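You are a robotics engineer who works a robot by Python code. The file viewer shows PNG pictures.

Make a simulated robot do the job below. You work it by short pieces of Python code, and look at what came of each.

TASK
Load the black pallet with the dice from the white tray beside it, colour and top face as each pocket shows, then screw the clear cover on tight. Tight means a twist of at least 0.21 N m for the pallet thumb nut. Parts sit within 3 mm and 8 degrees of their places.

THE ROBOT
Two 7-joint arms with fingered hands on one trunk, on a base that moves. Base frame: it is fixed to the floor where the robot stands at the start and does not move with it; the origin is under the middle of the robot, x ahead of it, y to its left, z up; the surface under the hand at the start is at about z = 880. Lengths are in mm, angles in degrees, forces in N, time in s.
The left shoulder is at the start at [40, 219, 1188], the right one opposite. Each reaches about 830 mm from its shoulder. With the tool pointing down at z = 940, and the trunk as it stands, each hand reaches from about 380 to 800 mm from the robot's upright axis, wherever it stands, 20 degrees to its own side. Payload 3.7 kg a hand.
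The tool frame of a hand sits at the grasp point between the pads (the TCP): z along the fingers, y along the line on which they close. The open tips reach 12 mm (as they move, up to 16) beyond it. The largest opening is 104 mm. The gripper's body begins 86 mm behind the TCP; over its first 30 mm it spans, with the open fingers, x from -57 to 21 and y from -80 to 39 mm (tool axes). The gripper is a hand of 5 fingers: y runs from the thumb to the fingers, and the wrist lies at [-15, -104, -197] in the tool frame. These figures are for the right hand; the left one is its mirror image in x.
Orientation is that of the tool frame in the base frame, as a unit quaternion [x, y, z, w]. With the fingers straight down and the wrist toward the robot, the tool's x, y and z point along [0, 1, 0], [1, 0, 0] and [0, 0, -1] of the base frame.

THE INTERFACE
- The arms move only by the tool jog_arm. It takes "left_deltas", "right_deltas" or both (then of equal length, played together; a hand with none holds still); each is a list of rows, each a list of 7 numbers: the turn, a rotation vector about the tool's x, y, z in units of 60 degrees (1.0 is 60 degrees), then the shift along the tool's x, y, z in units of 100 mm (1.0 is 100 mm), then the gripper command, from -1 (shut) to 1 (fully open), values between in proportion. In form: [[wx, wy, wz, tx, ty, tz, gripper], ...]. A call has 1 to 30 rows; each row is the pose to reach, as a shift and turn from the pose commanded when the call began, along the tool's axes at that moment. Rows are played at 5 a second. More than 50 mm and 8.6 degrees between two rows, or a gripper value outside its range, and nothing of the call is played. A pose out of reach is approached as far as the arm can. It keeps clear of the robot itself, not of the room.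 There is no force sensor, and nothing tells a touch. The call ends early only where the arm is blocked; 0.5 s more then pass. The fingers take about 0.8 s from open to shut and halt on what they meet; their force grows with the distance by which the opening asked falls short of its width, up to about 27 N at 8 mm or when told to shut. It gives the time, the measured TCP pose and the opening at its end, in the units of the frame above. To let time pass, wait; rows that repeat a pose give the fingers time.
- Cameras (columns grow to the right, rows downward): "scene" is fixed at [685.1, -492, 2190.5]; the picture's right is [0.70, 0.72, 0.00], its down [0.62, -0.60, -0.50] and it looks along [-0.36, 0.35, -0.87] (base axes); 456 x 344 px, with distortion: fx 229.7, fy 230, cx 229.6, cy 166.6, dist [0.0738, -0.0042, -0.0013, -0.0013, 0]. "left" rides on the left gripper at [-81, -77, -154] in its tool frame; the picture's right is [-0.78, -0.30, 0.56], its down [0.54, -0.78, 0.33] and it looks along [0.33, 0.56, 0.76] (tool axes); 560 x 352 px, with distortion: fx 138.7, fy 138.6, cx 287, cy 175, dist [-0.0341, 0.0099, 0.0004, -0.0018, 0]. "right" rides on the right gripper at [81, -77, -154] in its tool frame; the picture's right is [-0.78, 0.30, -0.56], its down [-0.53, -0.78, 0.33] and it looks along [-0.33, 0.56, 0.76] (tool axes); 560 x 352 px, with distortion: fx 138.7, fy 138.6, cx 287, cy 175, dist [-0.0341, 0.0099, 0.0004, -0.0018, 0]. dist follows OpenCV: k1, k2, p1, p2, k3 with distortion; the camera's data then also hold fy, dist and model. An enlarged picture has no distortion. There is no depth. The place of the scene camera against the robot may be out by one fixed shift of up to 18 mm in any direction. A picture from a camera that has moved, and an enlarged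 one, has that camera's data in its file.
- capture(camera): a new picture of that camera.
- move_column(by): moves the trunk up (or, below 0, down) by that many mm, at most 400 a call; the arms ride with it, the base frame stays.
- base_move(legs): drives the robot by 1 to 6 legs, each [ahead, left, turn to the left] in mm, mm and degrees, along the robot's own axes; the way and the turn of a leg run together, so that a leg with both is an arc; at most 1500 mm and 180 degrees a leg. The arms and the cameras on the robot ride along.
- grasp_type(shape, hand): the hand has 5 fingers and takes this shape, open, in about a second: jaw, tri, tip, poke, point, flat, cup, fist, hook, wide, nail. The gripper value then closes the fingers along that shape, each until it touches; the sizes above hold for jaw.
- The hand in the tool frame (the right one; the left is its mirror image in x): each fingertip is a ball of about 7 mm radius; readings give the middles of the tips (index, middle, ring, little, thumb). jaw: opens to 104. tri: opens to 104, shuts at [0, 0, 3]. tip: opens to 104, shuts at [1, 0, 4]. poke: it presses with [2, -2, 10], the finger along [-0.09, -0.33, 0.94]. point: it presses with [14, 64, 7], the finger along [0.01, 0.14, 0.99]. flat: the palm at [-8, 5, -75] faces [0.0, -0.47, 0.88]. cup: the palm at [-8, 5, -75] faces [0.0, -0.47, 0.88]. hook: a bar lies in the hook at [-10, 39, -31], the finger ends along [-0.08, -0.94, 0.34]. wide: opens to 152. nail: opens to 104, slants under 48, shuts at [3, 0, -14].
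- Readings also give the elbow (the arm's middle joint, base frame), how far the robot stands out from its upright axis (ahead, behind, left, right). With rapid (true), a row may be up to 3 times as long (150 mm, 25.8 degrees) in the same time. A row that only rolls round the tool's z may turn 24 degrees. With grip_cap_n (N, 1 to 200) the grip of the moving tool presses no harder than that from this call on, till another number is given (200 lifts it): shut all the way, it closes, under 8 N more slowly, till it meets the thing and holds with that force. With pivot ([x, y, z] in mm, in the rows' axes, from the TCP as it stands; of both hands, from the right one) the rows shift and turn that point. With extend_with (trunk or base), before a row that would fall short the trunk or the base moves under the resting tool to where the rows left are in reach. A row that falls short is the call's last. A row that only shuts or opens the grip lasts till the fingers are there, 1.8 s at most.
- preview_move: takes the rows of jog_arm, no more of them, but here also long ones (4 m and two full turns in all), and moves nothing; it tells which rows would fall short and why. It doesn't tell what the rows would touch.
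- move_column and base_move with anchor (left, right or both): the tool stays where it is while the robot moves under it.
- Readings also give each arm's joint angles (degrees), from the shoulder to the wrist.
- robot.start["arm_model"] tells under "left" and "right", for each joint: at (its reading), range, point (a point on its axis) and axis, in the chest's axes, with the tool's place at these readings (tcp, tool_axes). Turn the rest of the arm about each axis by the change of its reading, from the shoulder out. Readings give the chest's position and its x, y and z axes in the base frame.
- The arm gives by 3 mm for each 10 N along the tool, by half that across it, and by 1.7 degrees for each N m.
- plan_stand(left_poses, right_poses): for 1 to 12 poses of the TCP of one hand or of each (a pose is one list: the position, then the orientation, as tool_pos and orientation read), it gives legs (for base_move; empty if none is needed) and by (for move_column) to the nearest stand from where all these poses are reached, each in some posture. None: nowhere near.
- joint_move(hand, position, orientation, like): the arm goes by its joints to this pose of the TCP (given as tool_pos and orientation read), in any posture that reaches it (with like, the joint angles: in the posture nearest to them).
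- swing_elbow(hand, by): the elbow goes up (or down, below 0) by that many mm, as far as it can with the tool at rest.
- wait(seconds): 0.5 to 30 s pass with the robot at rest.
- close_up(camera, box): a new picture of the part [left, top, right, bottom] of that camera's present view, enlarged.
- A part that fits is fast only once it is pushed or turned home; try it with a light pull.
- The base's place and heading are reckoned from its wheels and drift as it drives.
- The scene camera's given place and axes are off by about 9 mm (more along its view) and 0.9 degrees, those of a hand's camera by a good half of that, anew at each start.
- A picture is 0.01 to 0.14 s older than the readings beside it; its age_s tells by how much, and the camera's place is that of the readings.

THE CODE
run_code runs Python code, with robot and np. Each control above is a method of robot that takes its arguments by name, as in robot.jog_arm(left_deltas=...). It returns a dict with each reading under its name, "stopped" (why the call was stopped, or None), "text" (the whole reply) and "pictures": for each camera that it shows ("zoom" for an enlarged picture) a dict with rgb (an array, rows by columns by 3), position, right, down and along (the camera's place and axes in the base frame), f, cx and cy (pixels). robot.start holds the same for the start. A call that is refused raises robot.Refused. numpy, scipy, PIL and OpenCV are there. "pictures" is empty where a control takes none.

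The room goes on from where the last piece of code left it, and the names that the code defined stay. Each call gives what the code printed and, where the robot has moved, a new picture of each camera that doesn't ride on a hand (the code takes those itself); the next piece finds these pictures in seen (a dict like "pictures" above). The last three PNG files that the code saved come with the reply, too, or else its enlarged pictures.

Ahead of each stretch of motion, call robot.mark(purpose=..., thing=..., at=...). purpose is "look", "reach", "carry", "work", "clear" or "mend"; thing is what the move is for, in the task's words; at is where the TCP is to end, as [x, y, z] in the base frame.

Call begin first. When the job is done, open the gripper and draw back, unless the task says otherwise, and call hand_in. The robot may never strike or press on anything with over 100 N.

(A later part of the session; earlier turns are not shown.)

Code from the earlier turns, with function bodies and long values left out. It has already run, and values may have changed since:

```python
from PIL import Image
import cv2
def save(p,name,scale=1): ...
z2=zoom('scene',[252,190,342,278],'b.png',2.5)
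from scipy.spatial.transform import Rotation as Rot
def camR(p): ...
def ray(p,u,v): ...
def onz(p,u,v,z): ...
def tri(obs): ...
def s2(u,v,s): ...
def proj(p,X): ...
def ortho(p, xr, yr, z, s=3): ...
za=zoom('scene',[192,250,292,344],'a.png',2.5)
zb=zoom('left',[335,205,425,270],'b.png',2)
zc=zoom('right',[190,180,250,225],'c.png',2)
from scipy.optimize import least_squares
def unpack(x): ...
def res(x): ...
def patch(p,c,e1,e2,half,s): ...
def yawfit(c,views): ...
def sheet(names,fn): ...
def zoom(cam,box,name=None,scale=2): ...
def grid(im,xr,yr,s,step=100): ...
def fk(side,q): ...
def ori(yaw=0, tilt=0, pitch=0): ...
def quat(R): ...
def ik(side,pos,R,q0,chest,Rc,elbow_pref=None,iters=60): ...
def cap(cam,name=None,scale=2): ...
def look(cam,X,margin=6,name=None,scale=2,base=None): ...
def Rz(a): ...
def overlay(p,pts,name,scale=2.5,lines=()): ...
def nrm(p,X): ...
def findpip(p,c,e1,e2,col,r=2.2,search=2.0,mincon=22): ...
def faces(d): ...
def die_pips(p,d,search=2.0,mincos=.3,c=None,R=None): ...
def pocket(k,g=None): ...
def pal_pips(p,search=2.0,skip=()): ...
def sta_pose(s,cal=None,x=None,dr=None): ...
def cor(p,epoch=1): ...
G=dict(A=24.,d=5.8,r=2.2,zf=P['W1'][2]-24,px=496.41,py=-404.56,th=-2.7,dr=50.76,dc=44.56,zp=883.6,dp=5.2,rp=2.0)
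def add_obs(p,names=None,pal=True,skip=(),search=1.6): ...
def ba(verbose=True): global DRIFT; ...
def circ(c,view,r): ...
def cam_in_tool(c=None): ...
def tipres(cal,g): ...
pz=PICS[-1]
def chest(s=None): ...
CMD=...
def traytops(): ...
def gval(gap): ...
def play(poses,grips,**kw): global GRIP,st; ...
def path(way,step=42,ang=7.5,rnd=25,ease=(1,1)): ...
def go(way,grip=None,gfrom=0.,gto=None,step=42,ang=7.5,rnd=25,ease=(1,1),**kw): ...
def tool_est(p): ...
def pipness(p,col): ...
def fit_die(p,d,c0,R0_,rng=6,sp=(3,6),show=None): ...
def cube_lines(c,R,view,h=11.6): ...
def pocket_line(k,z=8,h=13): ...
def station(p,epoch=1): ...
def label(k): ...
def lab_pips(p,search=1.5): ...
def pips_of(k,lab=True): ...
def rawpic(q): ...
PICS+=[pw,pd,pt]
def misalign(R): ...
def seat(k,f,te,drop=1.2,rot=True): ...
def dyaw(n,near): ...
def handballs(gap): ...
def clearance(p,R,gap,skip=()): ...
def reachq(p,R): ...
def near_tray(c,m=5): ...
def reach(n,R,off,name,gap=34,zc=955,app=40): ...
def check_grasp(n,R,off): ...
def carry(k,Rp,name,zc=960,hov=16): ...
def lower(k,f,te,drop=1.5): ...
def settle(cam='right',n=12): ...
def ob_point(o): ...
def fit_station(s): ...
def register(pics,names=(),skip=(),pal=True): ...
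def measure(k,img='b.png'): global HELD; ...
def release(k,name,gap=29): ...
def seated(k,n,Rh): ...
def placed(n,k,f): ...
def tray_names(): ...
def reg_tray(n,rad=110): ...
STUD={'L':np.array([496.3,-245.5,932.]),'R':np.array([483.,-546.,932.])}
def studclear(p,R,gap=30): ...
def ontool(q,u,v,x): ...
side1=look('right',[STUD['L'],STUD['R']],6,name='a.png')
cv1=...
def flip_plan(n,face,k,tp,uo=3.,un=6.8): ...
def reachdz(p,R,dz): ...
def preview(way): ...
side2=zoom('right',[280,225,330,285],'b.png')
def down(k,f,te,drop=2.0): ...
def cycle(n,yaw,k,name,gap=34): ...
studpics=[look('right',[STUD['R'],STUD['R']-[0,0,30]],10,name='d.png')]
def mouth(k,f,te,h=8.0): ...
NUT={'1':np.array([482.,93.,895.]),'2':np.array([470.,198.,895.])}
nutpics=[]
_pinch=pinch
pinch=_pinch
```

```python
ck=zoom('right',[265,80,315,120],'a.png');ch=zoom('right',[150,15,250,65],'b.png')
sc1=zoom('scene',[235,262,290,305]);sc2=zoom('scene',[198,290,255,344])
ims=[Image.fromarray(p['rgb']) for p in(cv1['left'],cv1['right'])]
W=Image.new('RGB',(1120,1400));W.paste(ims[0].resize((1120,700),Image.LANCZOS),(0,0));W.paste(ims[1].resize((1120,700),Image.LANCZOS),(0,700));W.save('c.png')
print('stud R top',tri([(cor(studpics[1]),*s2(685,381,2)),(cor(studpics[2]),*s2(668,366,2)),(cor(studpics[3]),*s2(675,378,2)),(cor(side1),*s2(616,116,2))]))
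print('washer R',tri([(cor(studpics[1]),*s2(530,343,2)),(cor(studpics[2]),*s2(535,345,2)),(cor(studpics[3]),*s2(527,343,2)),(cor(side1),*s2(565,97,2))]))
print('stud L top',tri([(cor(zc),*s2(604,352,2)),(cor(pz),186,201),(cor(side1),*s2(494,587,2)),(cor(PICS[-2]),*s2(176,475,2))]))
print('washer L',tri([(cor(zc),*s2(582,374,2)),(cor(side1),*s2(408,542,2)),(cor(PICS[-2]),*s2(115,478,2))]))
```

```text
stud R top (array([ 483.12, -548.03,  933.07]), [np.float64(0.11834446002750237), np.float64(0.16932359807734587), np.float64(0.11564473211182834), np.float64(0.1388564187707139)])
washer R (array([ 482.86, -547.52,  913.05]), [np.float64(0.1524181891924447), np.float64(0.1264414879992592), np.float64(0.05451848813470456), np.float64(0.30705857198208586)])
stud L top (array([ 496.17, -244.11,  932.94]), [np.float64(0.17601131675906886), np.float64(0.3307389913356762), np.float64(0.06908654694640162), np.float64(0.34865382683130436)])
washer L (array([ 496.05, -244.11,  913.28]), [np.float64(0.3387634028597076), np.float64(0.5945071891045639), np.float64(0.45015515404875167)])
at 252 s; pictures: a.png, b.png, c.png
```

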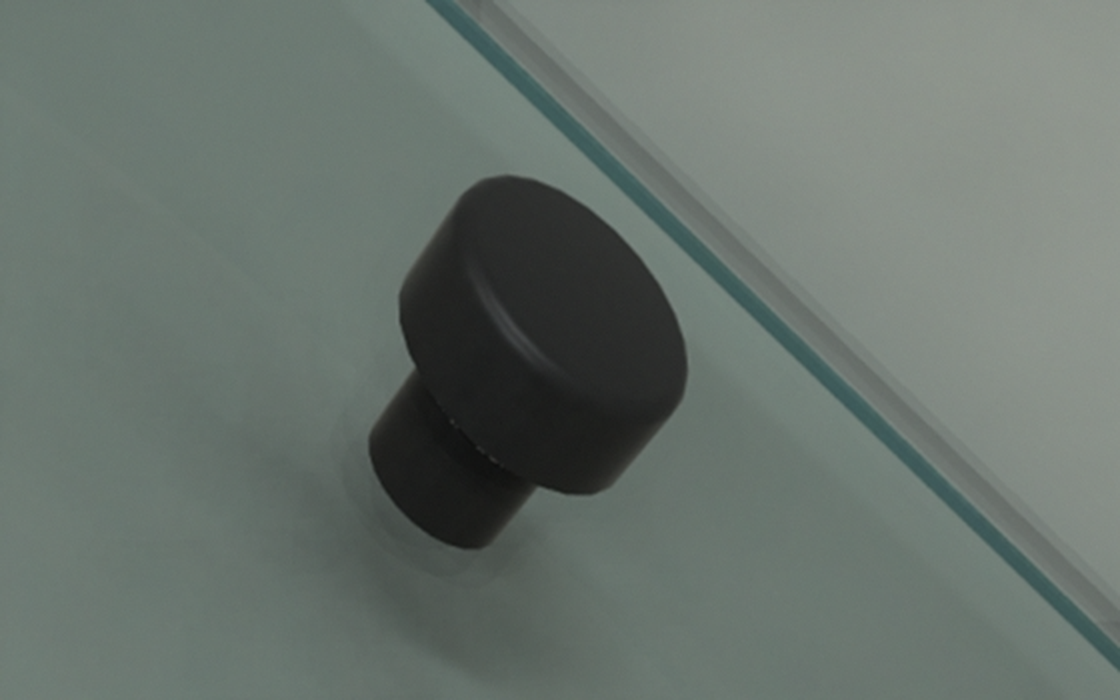

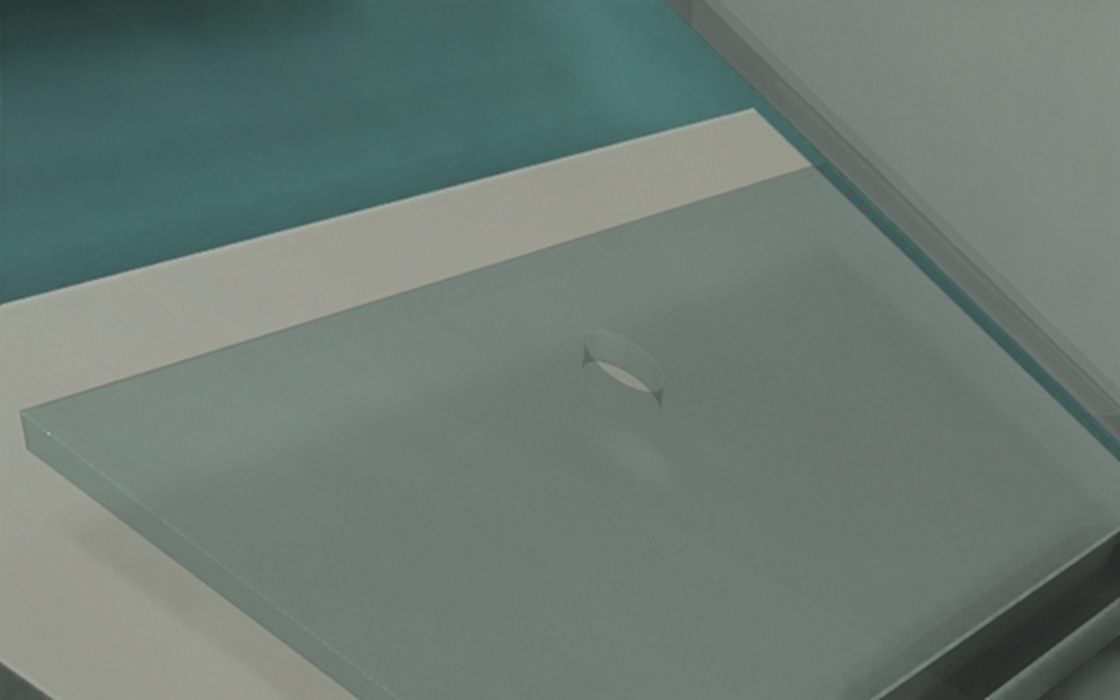

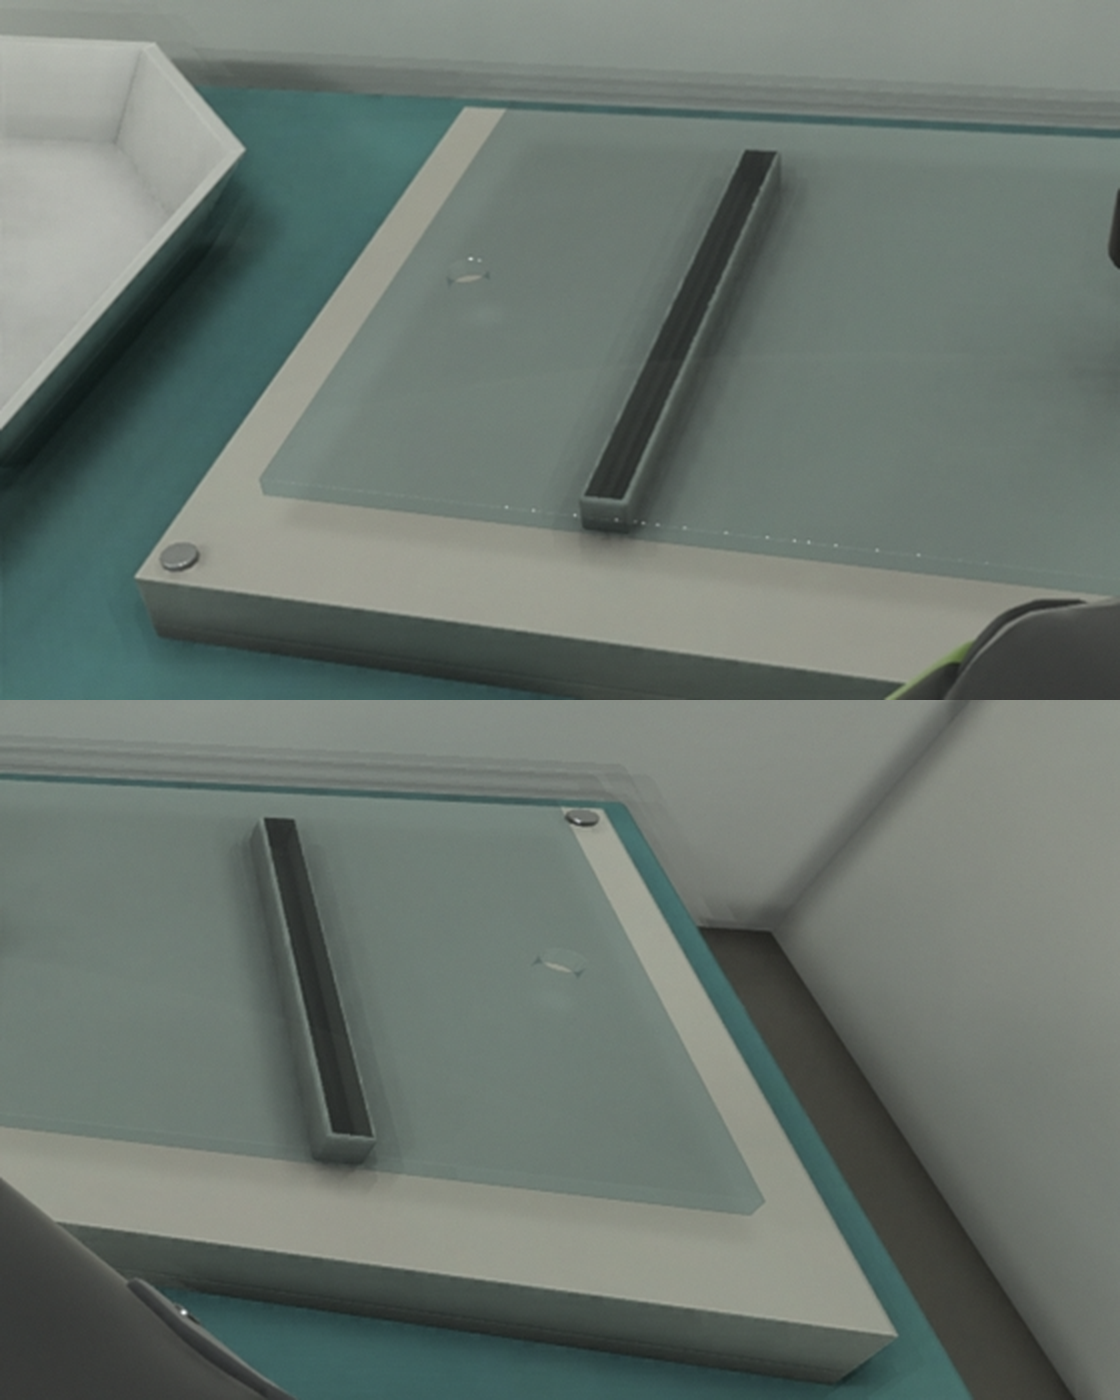

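```python
STUD={'L':np.array([496.15,-244.15,933.]),'R':np.array([483.0,-547.85,933.])}
S2=lambda p,u,v,s=2:(cor(p),*s2(u,v,s))
print('holeL mid',tri([S2(ch,623,375),S2(cv1['left'],468,277),S2(za,801,238,2.5)]))
print('holeR mid',tri([S2(cv1['right'],558,967-700),S2(za,352,706,2.5)]))
print('corner NL top',tri([S2(ch,21,411),S2(cv1['left'],260,479),S2(za,714,92,2.5)]))
print('corner NL bot',tri([S2(ch,28,449),S2(cv1['left'],262,494)]))
print('corner NR top',tri([S2(cv1['right'],765,1202-700),S2(za,219,582,2.5)]))
print('corner FL',onz(cor(za),*s2(936,345,2.5),906))
print('knob top',tri([S2(ck,578,288),S2(cv1['knob'],514,299),S2(za,591,456,2.5),S2(side2,598,338)]))
print('stem base',tri([S2(ck,432,487),S2(cv1['knob'],473,491),S2(side2,521,317)]))
# knob profile from the side view
q=cor(side2);K=tri([S2(ck,578,288),S2(cv1['knob'],514,299),S2(za,591,456,2.5)])[0]
def onplane(q,u,v,P_,n):
    o,d=ray(q,u,v);return o+d*((P_-o)@n)/(d@n)
n=K-q['position'];n[2]=0
for uv in[(606,292),(590,386),(574,285),(555,375),(562,298),(552,354),(527,290),(518,343)]:
    X=onplane(q,*s2(*uv,2),K,n);print(uv,round(np.linalg.norm(X[:2]-K[:2]),1),round(X[2],1))
print('nut1',tri([S2(nutpics[0],577,361),S2(cv1['nuts'],736,357),S2(zb,700,275),S2(z2,339,79,2.5)]))
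print('nut2',tri([S2(nutpics[1],560,380),S2(cv1['nuts'],226,323),S2(zb,317,479)]))
```

```text
holeL mid (array([ 726.14, -253.96,  905.97]), [np.float64(0.01353153388435441), np.float64(0.029369162325429153), np.float64(0.04281116692871088)])
holeR mid (array([ 712.99, -557.64,  905.83]), [np.float64(0.11238978177287133), np.float64(0.11238978177284113)])
corner NL top (array([ 646.86, -234.73,  907.78]), [np.float64(0.08006114266923248), np.float64(0.1452523677530199), np.float64(0.1082992974623198)])
corner NL bot (array([ 648.66, -233.21,  902.38]), [np.float64(0.12521065394833966), np.float64(0.1252106539480613)])
corner NR top (array([ 632.01, -569.88,  908.05]), [np.float64(0.10483927646544834), np.float64(0.10483927646541058)])
corner FL [ 806.5  -241.69  906.  ]
knob top (array([ 719.01, -405.35,  935.73]), [np.float64(0.35387138720148476), np.float64(0.8155450583222903), np.float64(0.9461291307218902), np.float64(0.768725220883157)])
stem base (array([ 718.57, -405.93,  907.85]), [np.float64(0.17227569133613296), np.float64(0.1670906801496324), np.float64(0.3391969966196582)])
(606, 292) 16.2 935.9
(590, 386) 13.6 936.1
(574, 285) 15.4 924.4
(555, 375) 13.7 923.7
(562, 298) 10.2 921.1
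(552, 354) 7.8 921.3
(527, 290) 9.3 908.4
(518, 343) 7.7 908.9
nut1 (array([482.26,  91.91, 894.24]), [np.float64(0.16106526093825982), np.float64(0.06809918501678934), np.float64(0.1699357382262694), np.float64(0.17566188625876905)])
nut2 (array([470.11, 195.93, 894.08]), [np.float64(0.12328284158112), np.float64(0.06687053055398504), np.float64(0.1853872855163352)])
at 252 s; pictures: none, as the robot has not moved
```

```python
KN=np.array([719.56,-405.8,936.])
q=cor(ch)
print('hole dia',np.linalg.norm(onz(q,*s2(584,345,2),908)-onz(q,*s2(663,387,2),908)))
robot.mark(purpose='reach',thing='clear cover, by its knob',at=[719.6,-405.8,933.5])
way=[(np.r_[CMD[0][:2],970],CMD[1]),(np.r_[KN[:2],978],ori(G['th']))]
print(preview(way))
go(way,grip=gval(60),gfrom=.9)
st=robot.grasp_type(shape='tri',hand='right');GRIP=1.0
print(st['right_fingertips'],st['right_finger_gap'])
b=settle();save(b,'b.png',2)
zoom('scene',[174,228,252,302],'a.png',2.5)
```

```text
hole dia 9.47677111618893
(7, 'every row is in reach\nright fingertips at the last pose, as now bent (base frame): [[742.0, -406.0, 973.0], [715.0, -414.0, 1026.0], [711.0, -430.0, 1033.0], [710.0, -442.0, 1041.0], [695.0, -404.0, 974.0]]')
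t=254.9 rows=7 cmd=[ 719.56 -405.8   978.  ] err=[ 0.24  1.9  -1.2 ] rot=[0.08 0.08 0.06] gap=60.5 q=[ 126.   93. -111.   70.   81.  -66.    3.] stop=None
[[7.9, 58.6, 3.0], [-9.3, 55.4, 4.1], [-24.5, -7.6, -55.5], [-35.4, -7.9, -61.6], [0.1, -58.9, 1.5]] 98.2
at 256 s; pictures: scene, b.png, a.png
```

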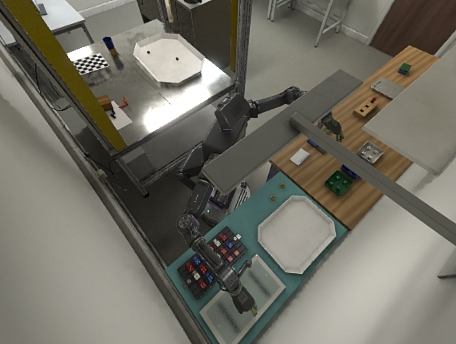

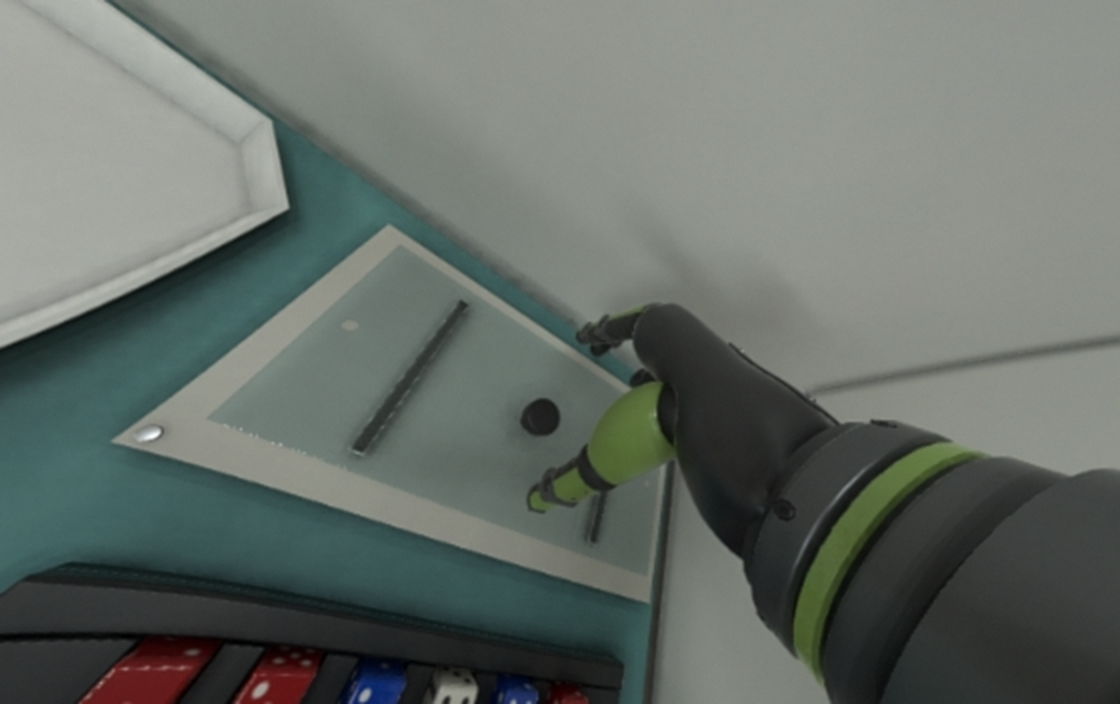

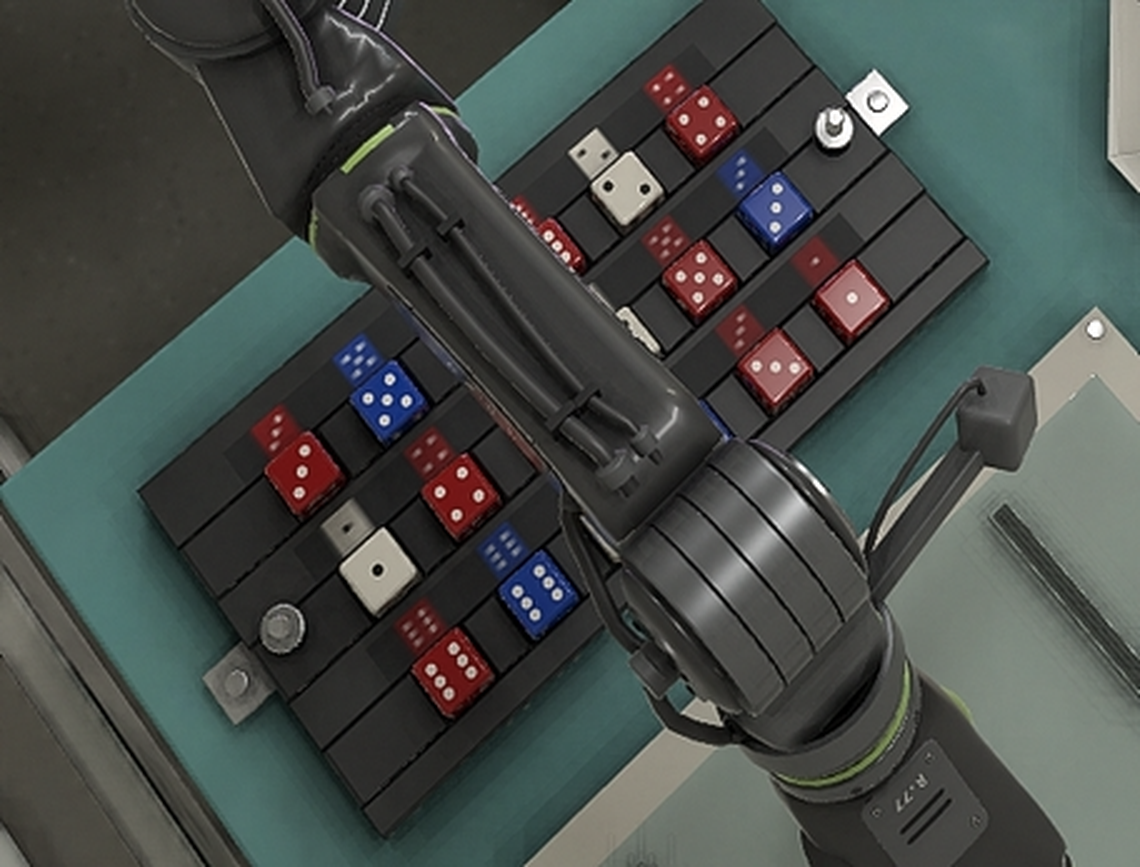

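```python
Rg=ori(G['th'])
gp=np.r_[KN[:2],932.3]-Rg@[-.3,0,0]
go([(gp,Rg)],grip=gval(44),gto=.6,step=16)
print(st['right_fingertips'])
b=settle();te,Re=tool_est(b);print(te-CMD[0])
def hring(c,r,R=np.eye(3)):
    t=np.linspace(0,2*np.pi,49)[:,None];return c+r*(np.cos(t)*R[:,0]+np.sin(t)*R[:,1])
HL=np.array([726.14,-253.96,906.]);HR=np.array([712.99,-557.64,906.])
pk=look('right',[KN],25,base=b);overlay(cor(pk),[KN],'a.png',2,[hring(KN,14.5),hring(KN-[0,0,12],15)])
ph=look('right',[HL],15,base=b);overlay(cor(ph),[HL],'b.png',2,[hring(HL+[0,0,2],5),hring(HL-[0,0,2],5)])
save(b,'c.png',2)
```

```text
t=257.5 rows=5 cmd=[ 719.57 -405.5   932.3 ] err=[-1.57  1.1  -1.5 ] rot=[0.17 0.16 0.06] gap=45.5 q=[ 121.   94. -115.   71.   83.  -58.    4.] stop=None
[[9.0, 29.1, 3.5], [-8.9, 28.6, 3.9], [-23.6, -7.2, -54.7], [-35.4, -7.9, -61.6], [-0.5, -31.7, 3.5]]
[ 0.16  0.27 -2.06]
at 258 s; pictures: scene, a.png, b.png, c.png
```

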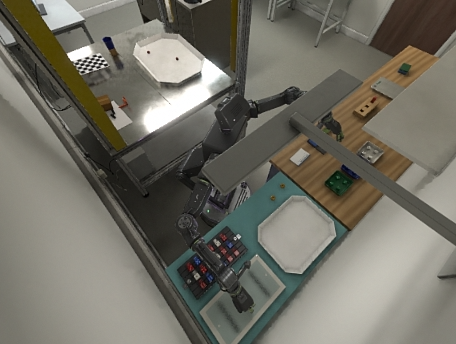

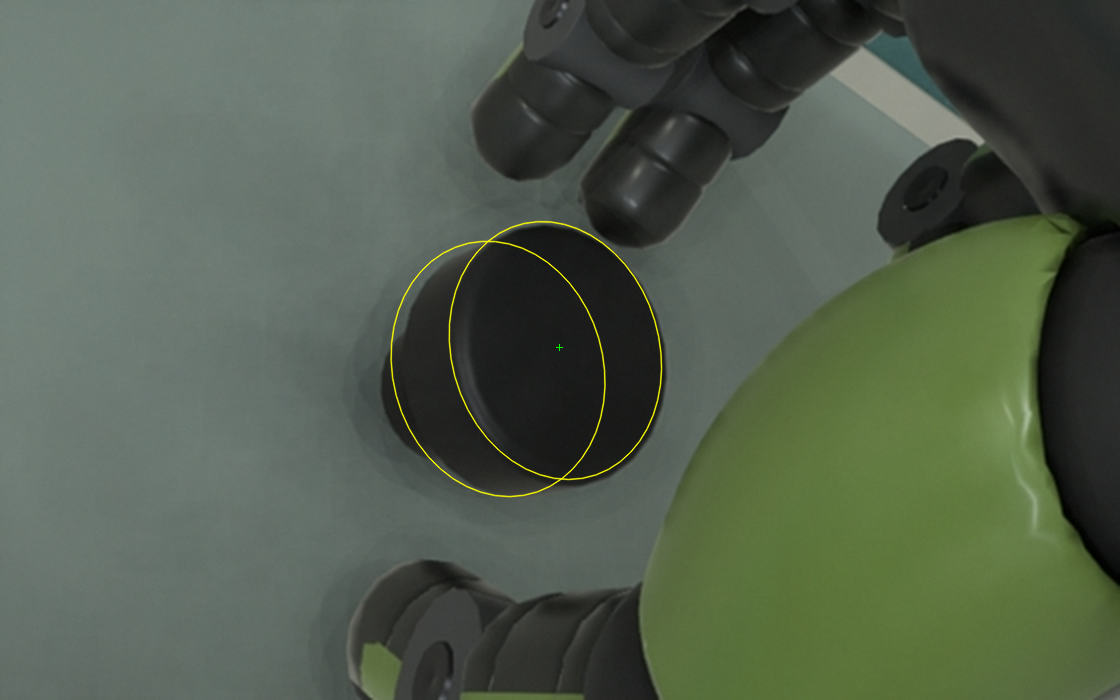

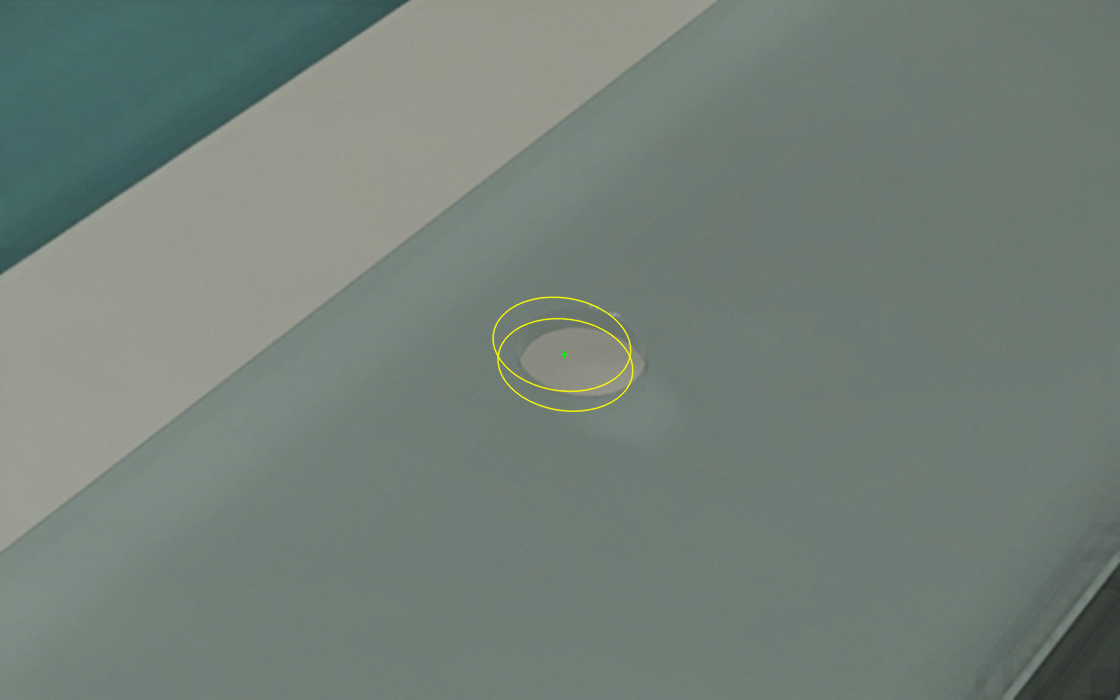

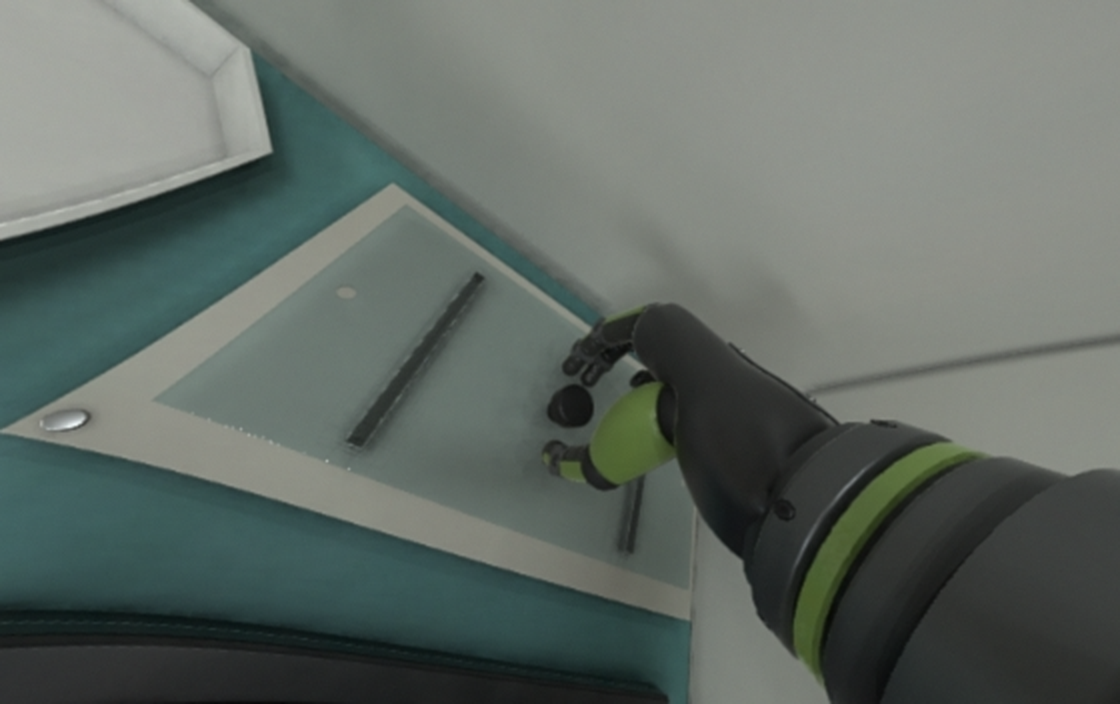

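```python
pp=CMD[0]+[0,-.9,1.0]
play([(pp,Rg),(pp,Rg)],[GRIP,-1],grip_cap_n=20);print(st['right_fingertips'])
b=settle();pk=look('right',[KN],25,base=b,name='a.png')
ph=look('right',[HL],15,base=b);overlay(cor(ph),[HL],'b.png',2,[hring(HL+[0,0,2],5),hring(HL-[0,0,2],5)])
print(tool_est(b)[0]-CMD[0])
```

```text
t=259.4 rows=2 cmd=[ 719.57 -406.4   933.3 ] err=[-0.57  0.4  -1.3 ] rot=[0.17 0.16 0.06] gap=22.6 q=[ 121.   94. -114.   71.   83.  -59.    4.] stop=None
[[8.8, 16.8, 3.9], [-8.7, 16.4, 3.3], [-24.3, -6.3, -60.2], [-36.0, -7.1, -66.6], [0.0, -20.2, 3.2]]
[-0.2   1.31 -2.3 ]
at 259 s; pictures: scene, a.png, b.png
```

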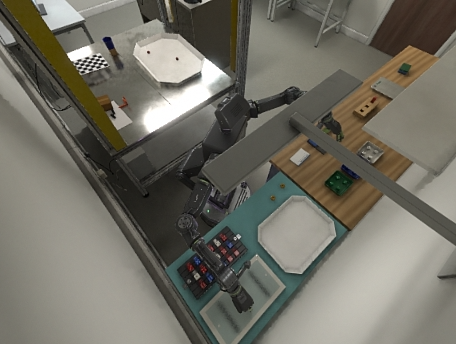

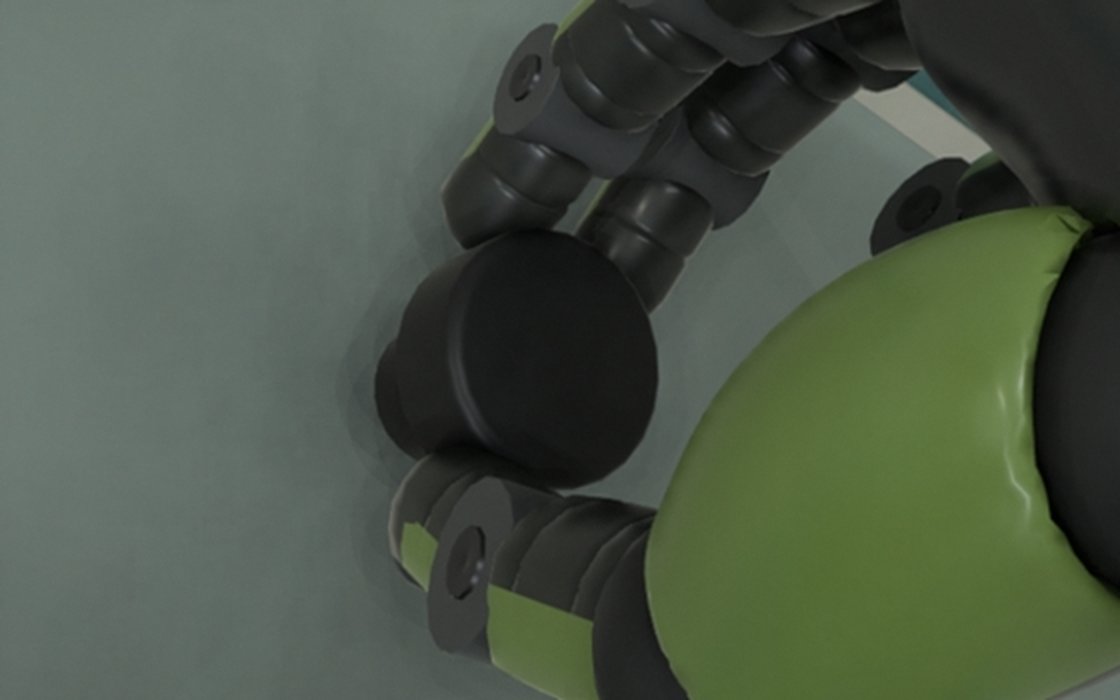

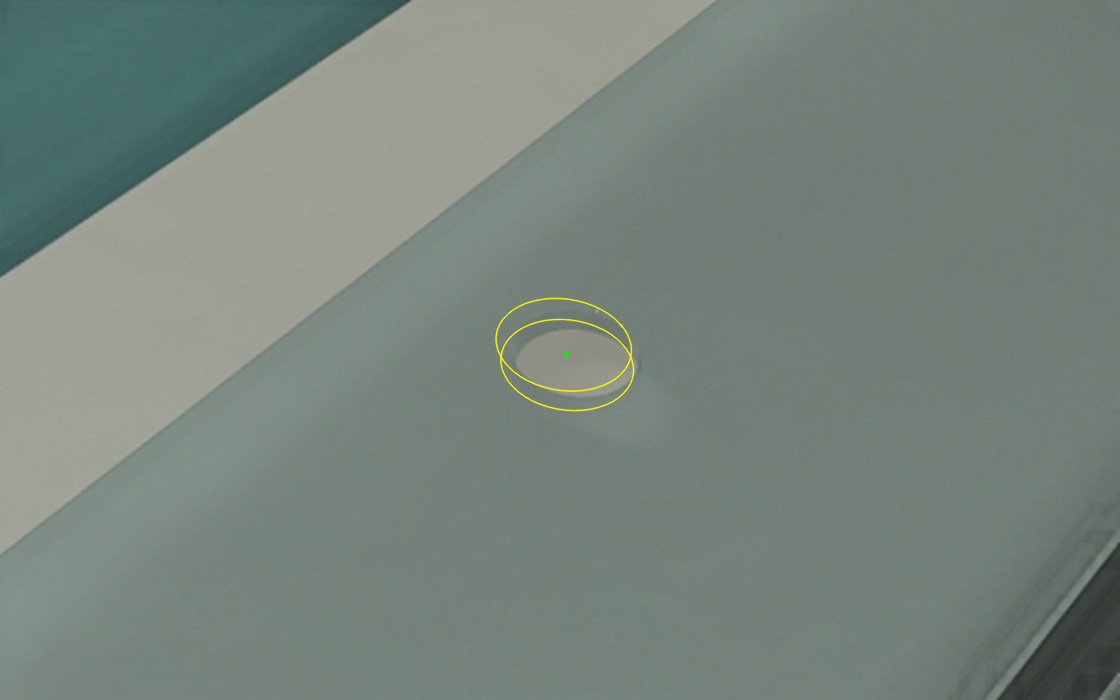

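```python
COVOFF=np.array([719.56,-405.8,906.])-CMD[0];print(COVOFF)
tgt=np.r_[(STUD['L']+STUD['R'])[:2]/2,915.1]-COVOFF
robot.mark(purpose='carry',thing='clear cover',at=tgt.tolist())
go([(CMD[0]+[0,0,46],Rg)],step=12);print(st['right_fingertips'])
b=settle();save(b,'c.png',2)
def cover_lines(c,R):
    L=[np.array([c+R@[80*i,168*j,z] for i,j in((1,1),(1,-1),(-1,-1),(-1,1),(1,1))]) for z in(2,)]
    for j in(1,-1):
        for z in(2,-2): L.append(hring(c+R@[0,152*j,z],5,R))
    L.append(hring(c+R@[0,0,30],14.5,R))
    return L
cc=CMD[0]+COVOFF;Rc=Rz(-2.48)
p1=look('right',[cc+Rc@[80,168,0],cc+Rc@[-80,168,0],cc+Rc@[-80,-168,0],cc],8,base=b);overlay(cor(p1),[],'a.png',2.5,cover_lines(cc,Rc))
p2=look('scene',[cc+Rc@[80*i,168*j,0] for i in(1,-1) for j in(1,-1)],3);overlay(cor(p2),[],'b.png',2.5,cover_lines(cc,Rc))
```

```text
[ -0.01   0.6  -27.3 ]
t=261.0 rows=6 cmd=[ 719.57 -406.4   979.3 ] err=[-1.87  2.1  -2.6 ] rot=[0.17 0.16 0.06] gap=20.6 q=[ 124.   93. -108.   70.   81.  -67.    3.] stop=None
[[9.1, 17.7, 3.6], [-8.3, 17.9, 4.5], [-25.3, -2.8, -65.9], [-37.0, -4.5, -70.1], [0.1, -18.3, 1.9]]
at 261 s; pictures: scene, c.png, a.png, b.png
```

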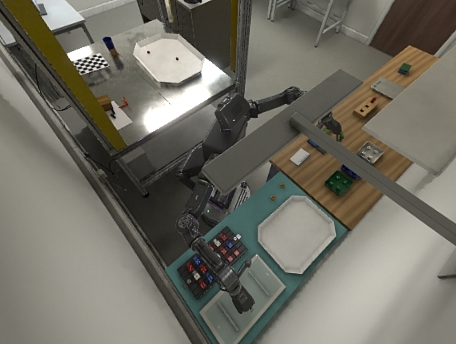

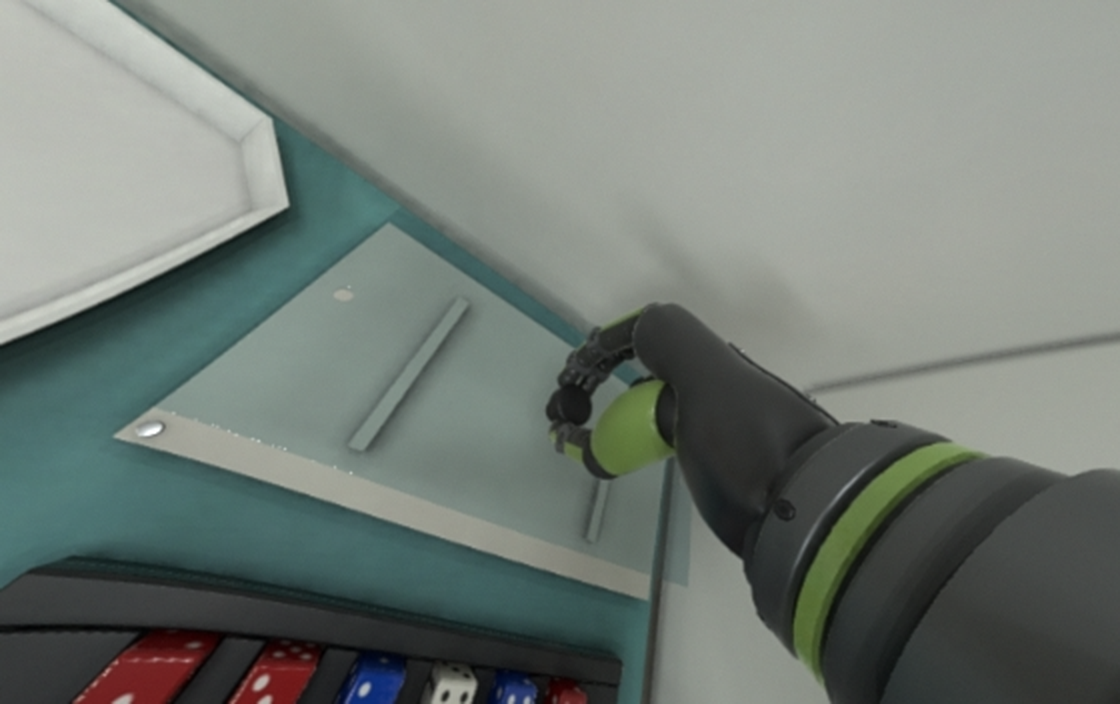

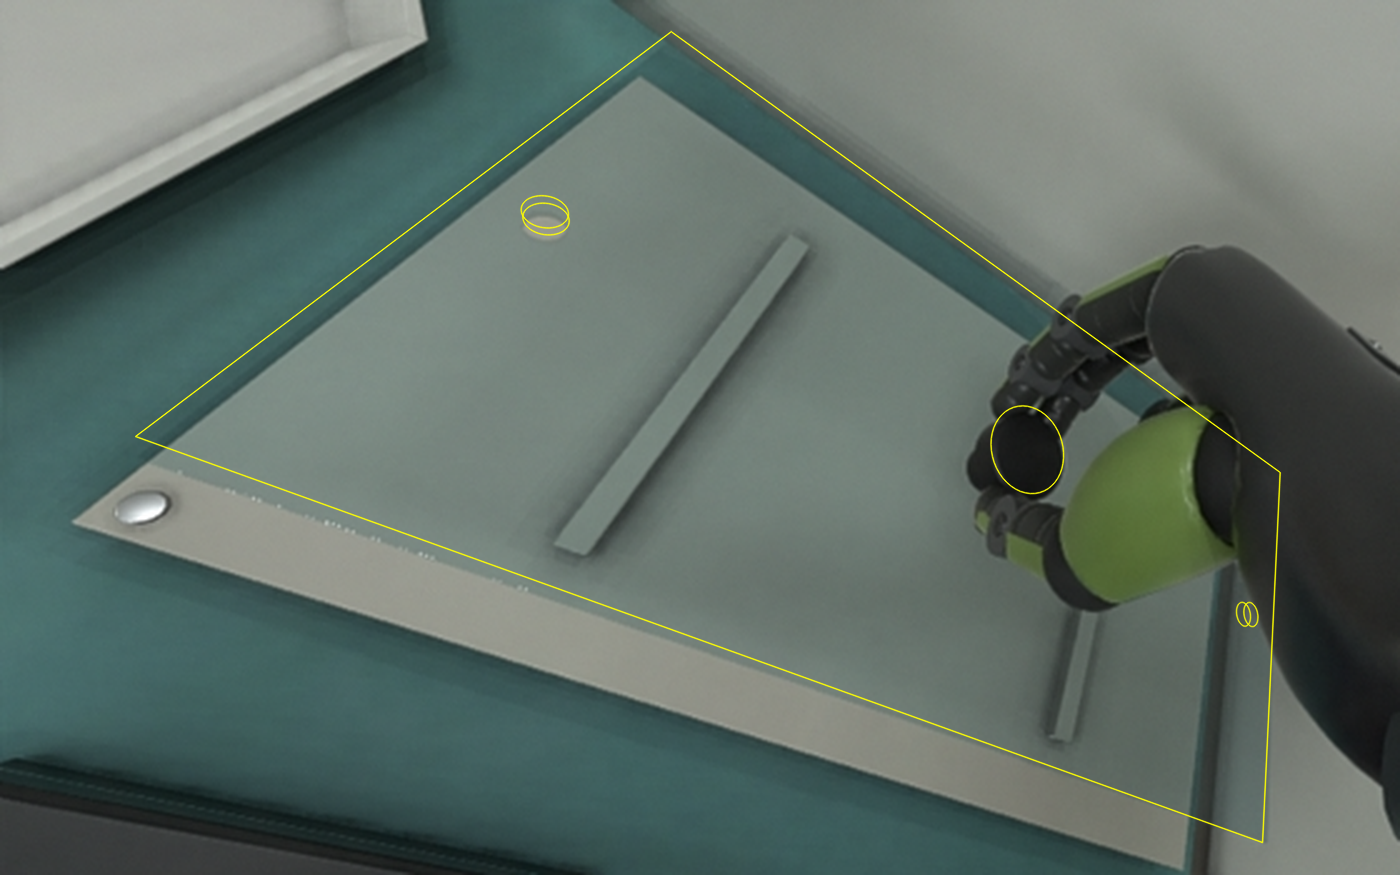

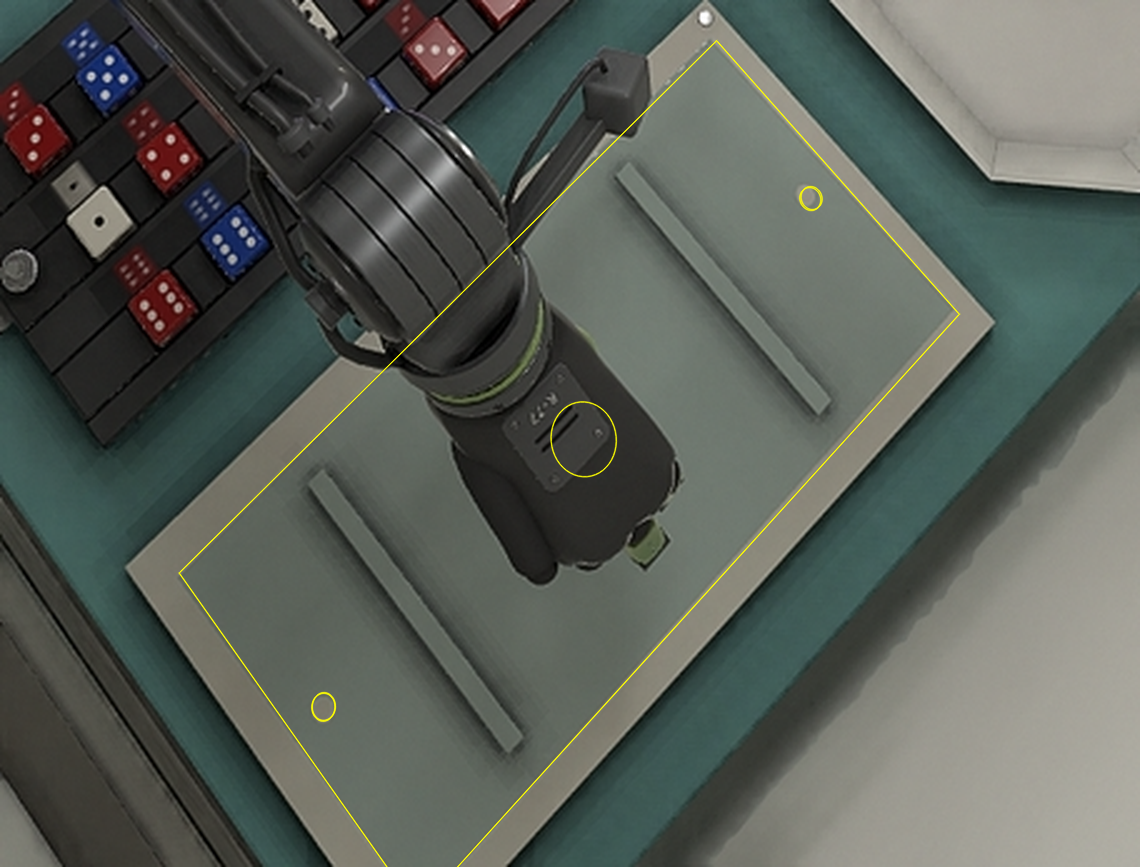

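```python
def crop(p,X,half=40,scale=5,enh=True):
    q=cor(p);u,v=proj(q,X)[0];u0,v0=int(round(u))-half,int(round(v))-half
    im=np.pad(p['rgb'],((200,200),(200,200),(0,0)),mode='edge')[v0+200:v0+200+2*half,u0+200:u0+200+2*half].astype(float)
    if enh:
        lo,hi=np.percentile(im,1),np.percentile(im,97);im=np.clip((im-lo)/(hi-lo+1e-6)*220+15,0,255)
    im=cv2.resize(im.astype(np.uint8),None,fx=scale,fy=scale,interpolation=cv2.INTER_CUBIC)
    return im,(q,u0,v0,scale)
def montage(items,name,cols=3,half=40,scale=5,lines=()):
    tiles=[];info=[]
    for lab,cam,X in items:
        p=look(cam,[X],2,base=BASE[cam]);im,inf=crop(p,X,half if cam=='right' else half//2,scale if cam=='right' else scale*2)
        q,u0,v0,s_=inf
        for l in lines:
            uv=(proj(q,l)-[u0,v0]+.5)*s_-.5
            if np.abs(uv).max()<2e4: cv2.polylines(im,[np.round(uv*16).astype(np.int32)],False,(255,255,0),1,cv2.LINE_AA,4)
        cv2.putText(im,lab,(4,16),0,.5,(0,255,0),1);tiles.append(im);info.append(inf)
    while len(tiles)%cols: tiles.append(tiles[0]*0)
    Image.fromarray(np.vstack([np.hstack(tiles[i:i+cols]) for i in range(0,len(tiles),cols)])).save(name)
    size=tiles[0].shape[0]
    def pick(x,y):
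        q,u0,v0,s_=info[int(y//size)*cols+int(x//size)]
        return q,u0+(x%size+.5)/s_-.5,v0+(y%size+.5)/s_-.5
    return pick
BASE={'right':b,'scene':cap('scene')}
F_=lambda x,y,z=2:cc+Rc@[x,y,z]
items=[('holeL','right',F_(0,152,0)),('NL','right',F_(-80,168)),('FL','right',F_(80,168)),('NR','right',F_(-80,-168)),('holeR','right',F_(0,-152,0)),('knob','right',F_(0,0,30)),
('s holeL','scene',F_(0,152,0)),('s holeR','scene',F_(0,-152,0)),('s NR','scene',F_(-80,-168))]
pick=montage(items,'a.png',half=56,scale=4)
```

```text
at 261 s; pictures: a.png
```

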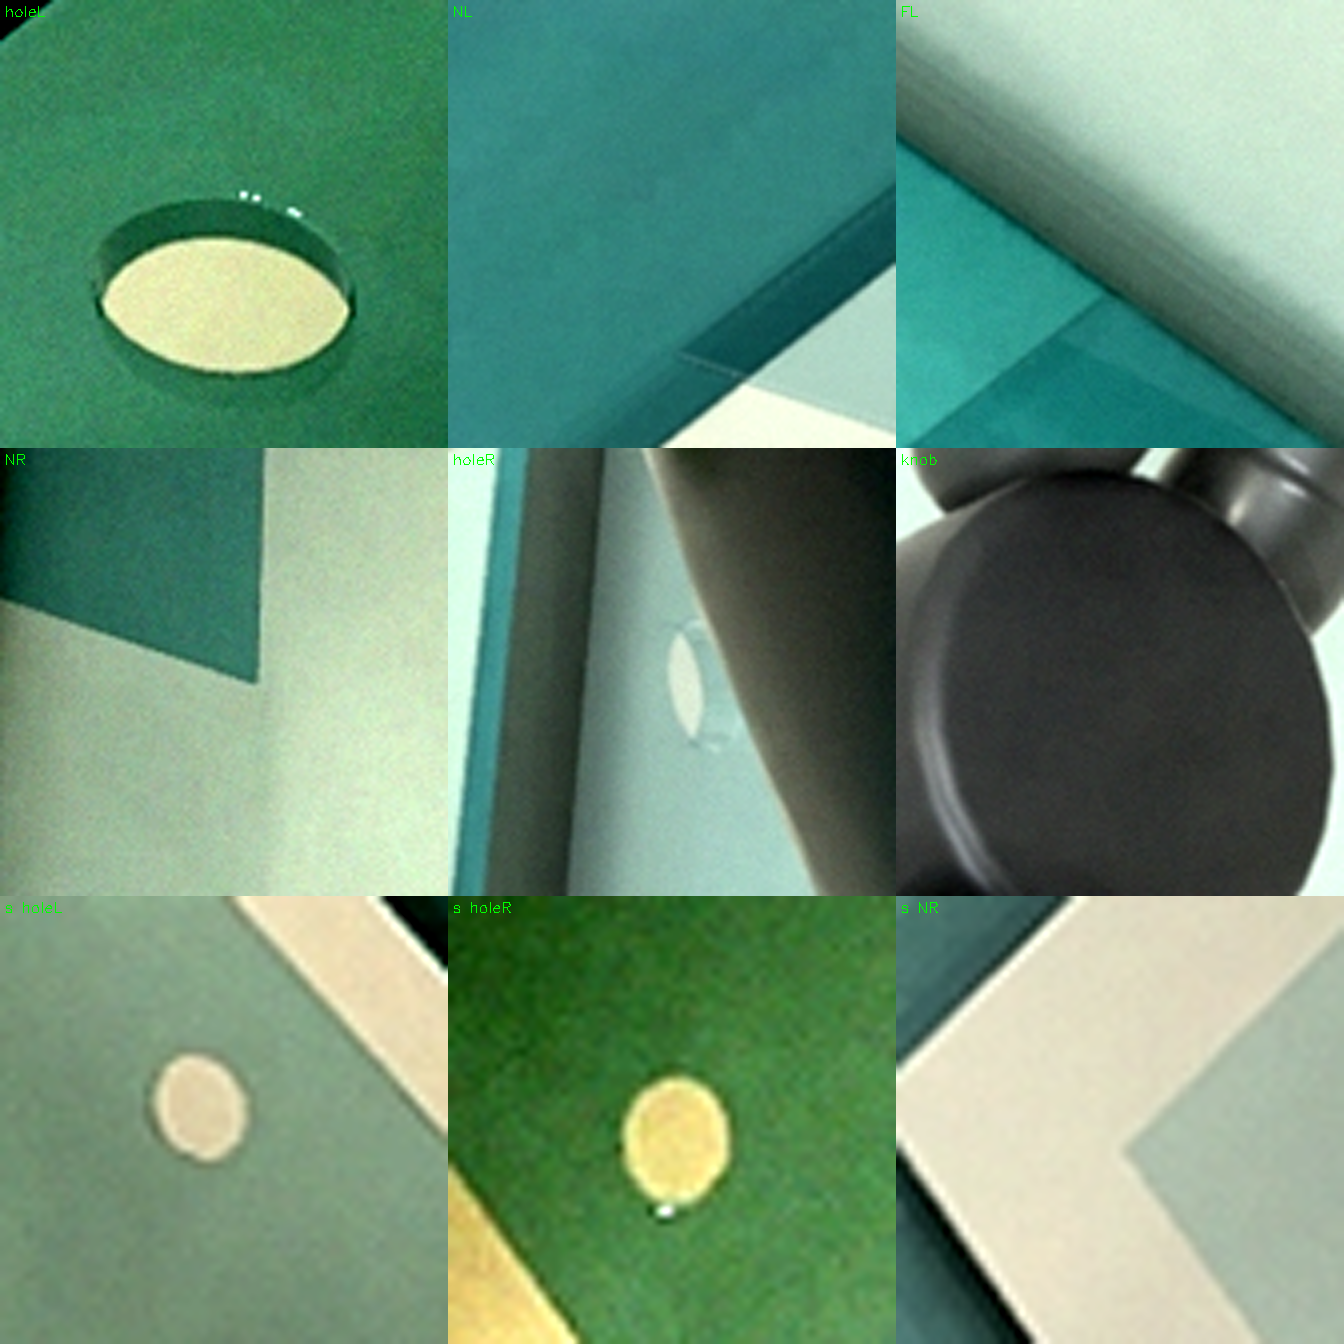

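```python
def fit_cover(obs,c0,R0_,stasd=.7):
    def res(x):
        R=Rot.from_rotvec(np.radians(x[3:6])).as_matrix()@R0_;r=[]
        for L,(q,u,v) in obs:
            X=c0+x[:3]+R@np.array(L,float)
            if q['cam']=='right': X=X-x[6:9]
            r+=list((proj(q,X)[0]-[u,v])/(.6 if q['cam']=='right' else .25))
        return np.r_[r,x[:3]/20,x[3:6]/10,x[6:9]/stasd]
    s=least_squares(res,np.zeros(9));sd=np.sqrt(np.diag(np.linalg.inv(s.jac.T@s.jac)))
    print('cover fit rms',np.sqrt(np.mean(s.fun[:-9]**2)).round(2),'x',s.x,'\n  sd',sd)
    return c0+s.x[:3],Rot.from_rotvec(np.radians(s.x[3:6])).as_matrix()@R0_,s.x[6:9]
obs=[((0,152,0),pick(226,305)),((-80,168,2),pick(681,354)),((-80,-168,2),pick(257,684)),((0,-152,0),pick(686,684)),((0,152,0),pick(200,1107)),((0,-152,0),pick(677,1141)),((-80,-168,2),pick(1125,1152))]
cc,Rc,so=fit_cover(obs,cc,Rc)
te,Re=tool_est(b);te=te+so
COV=dict(c=Re.T@(cc-te),R=Re.T@Rc);print(COV['c'],te-CMD[0])
```

```text
cover fit rms 0.74 x [-0.54 -0.72 -0.84 -0.07  0.69  0.59  1.1   1.35 -0.04] 
  sd [0.1  0.1  0.56 0.07 0.15 0.02 0.12 0.15 0.55]
[-1.37  0.45 25.99] [-0.92  1.29 -2.15]
at 261 s; pictures: none, as the robot has not moved
```

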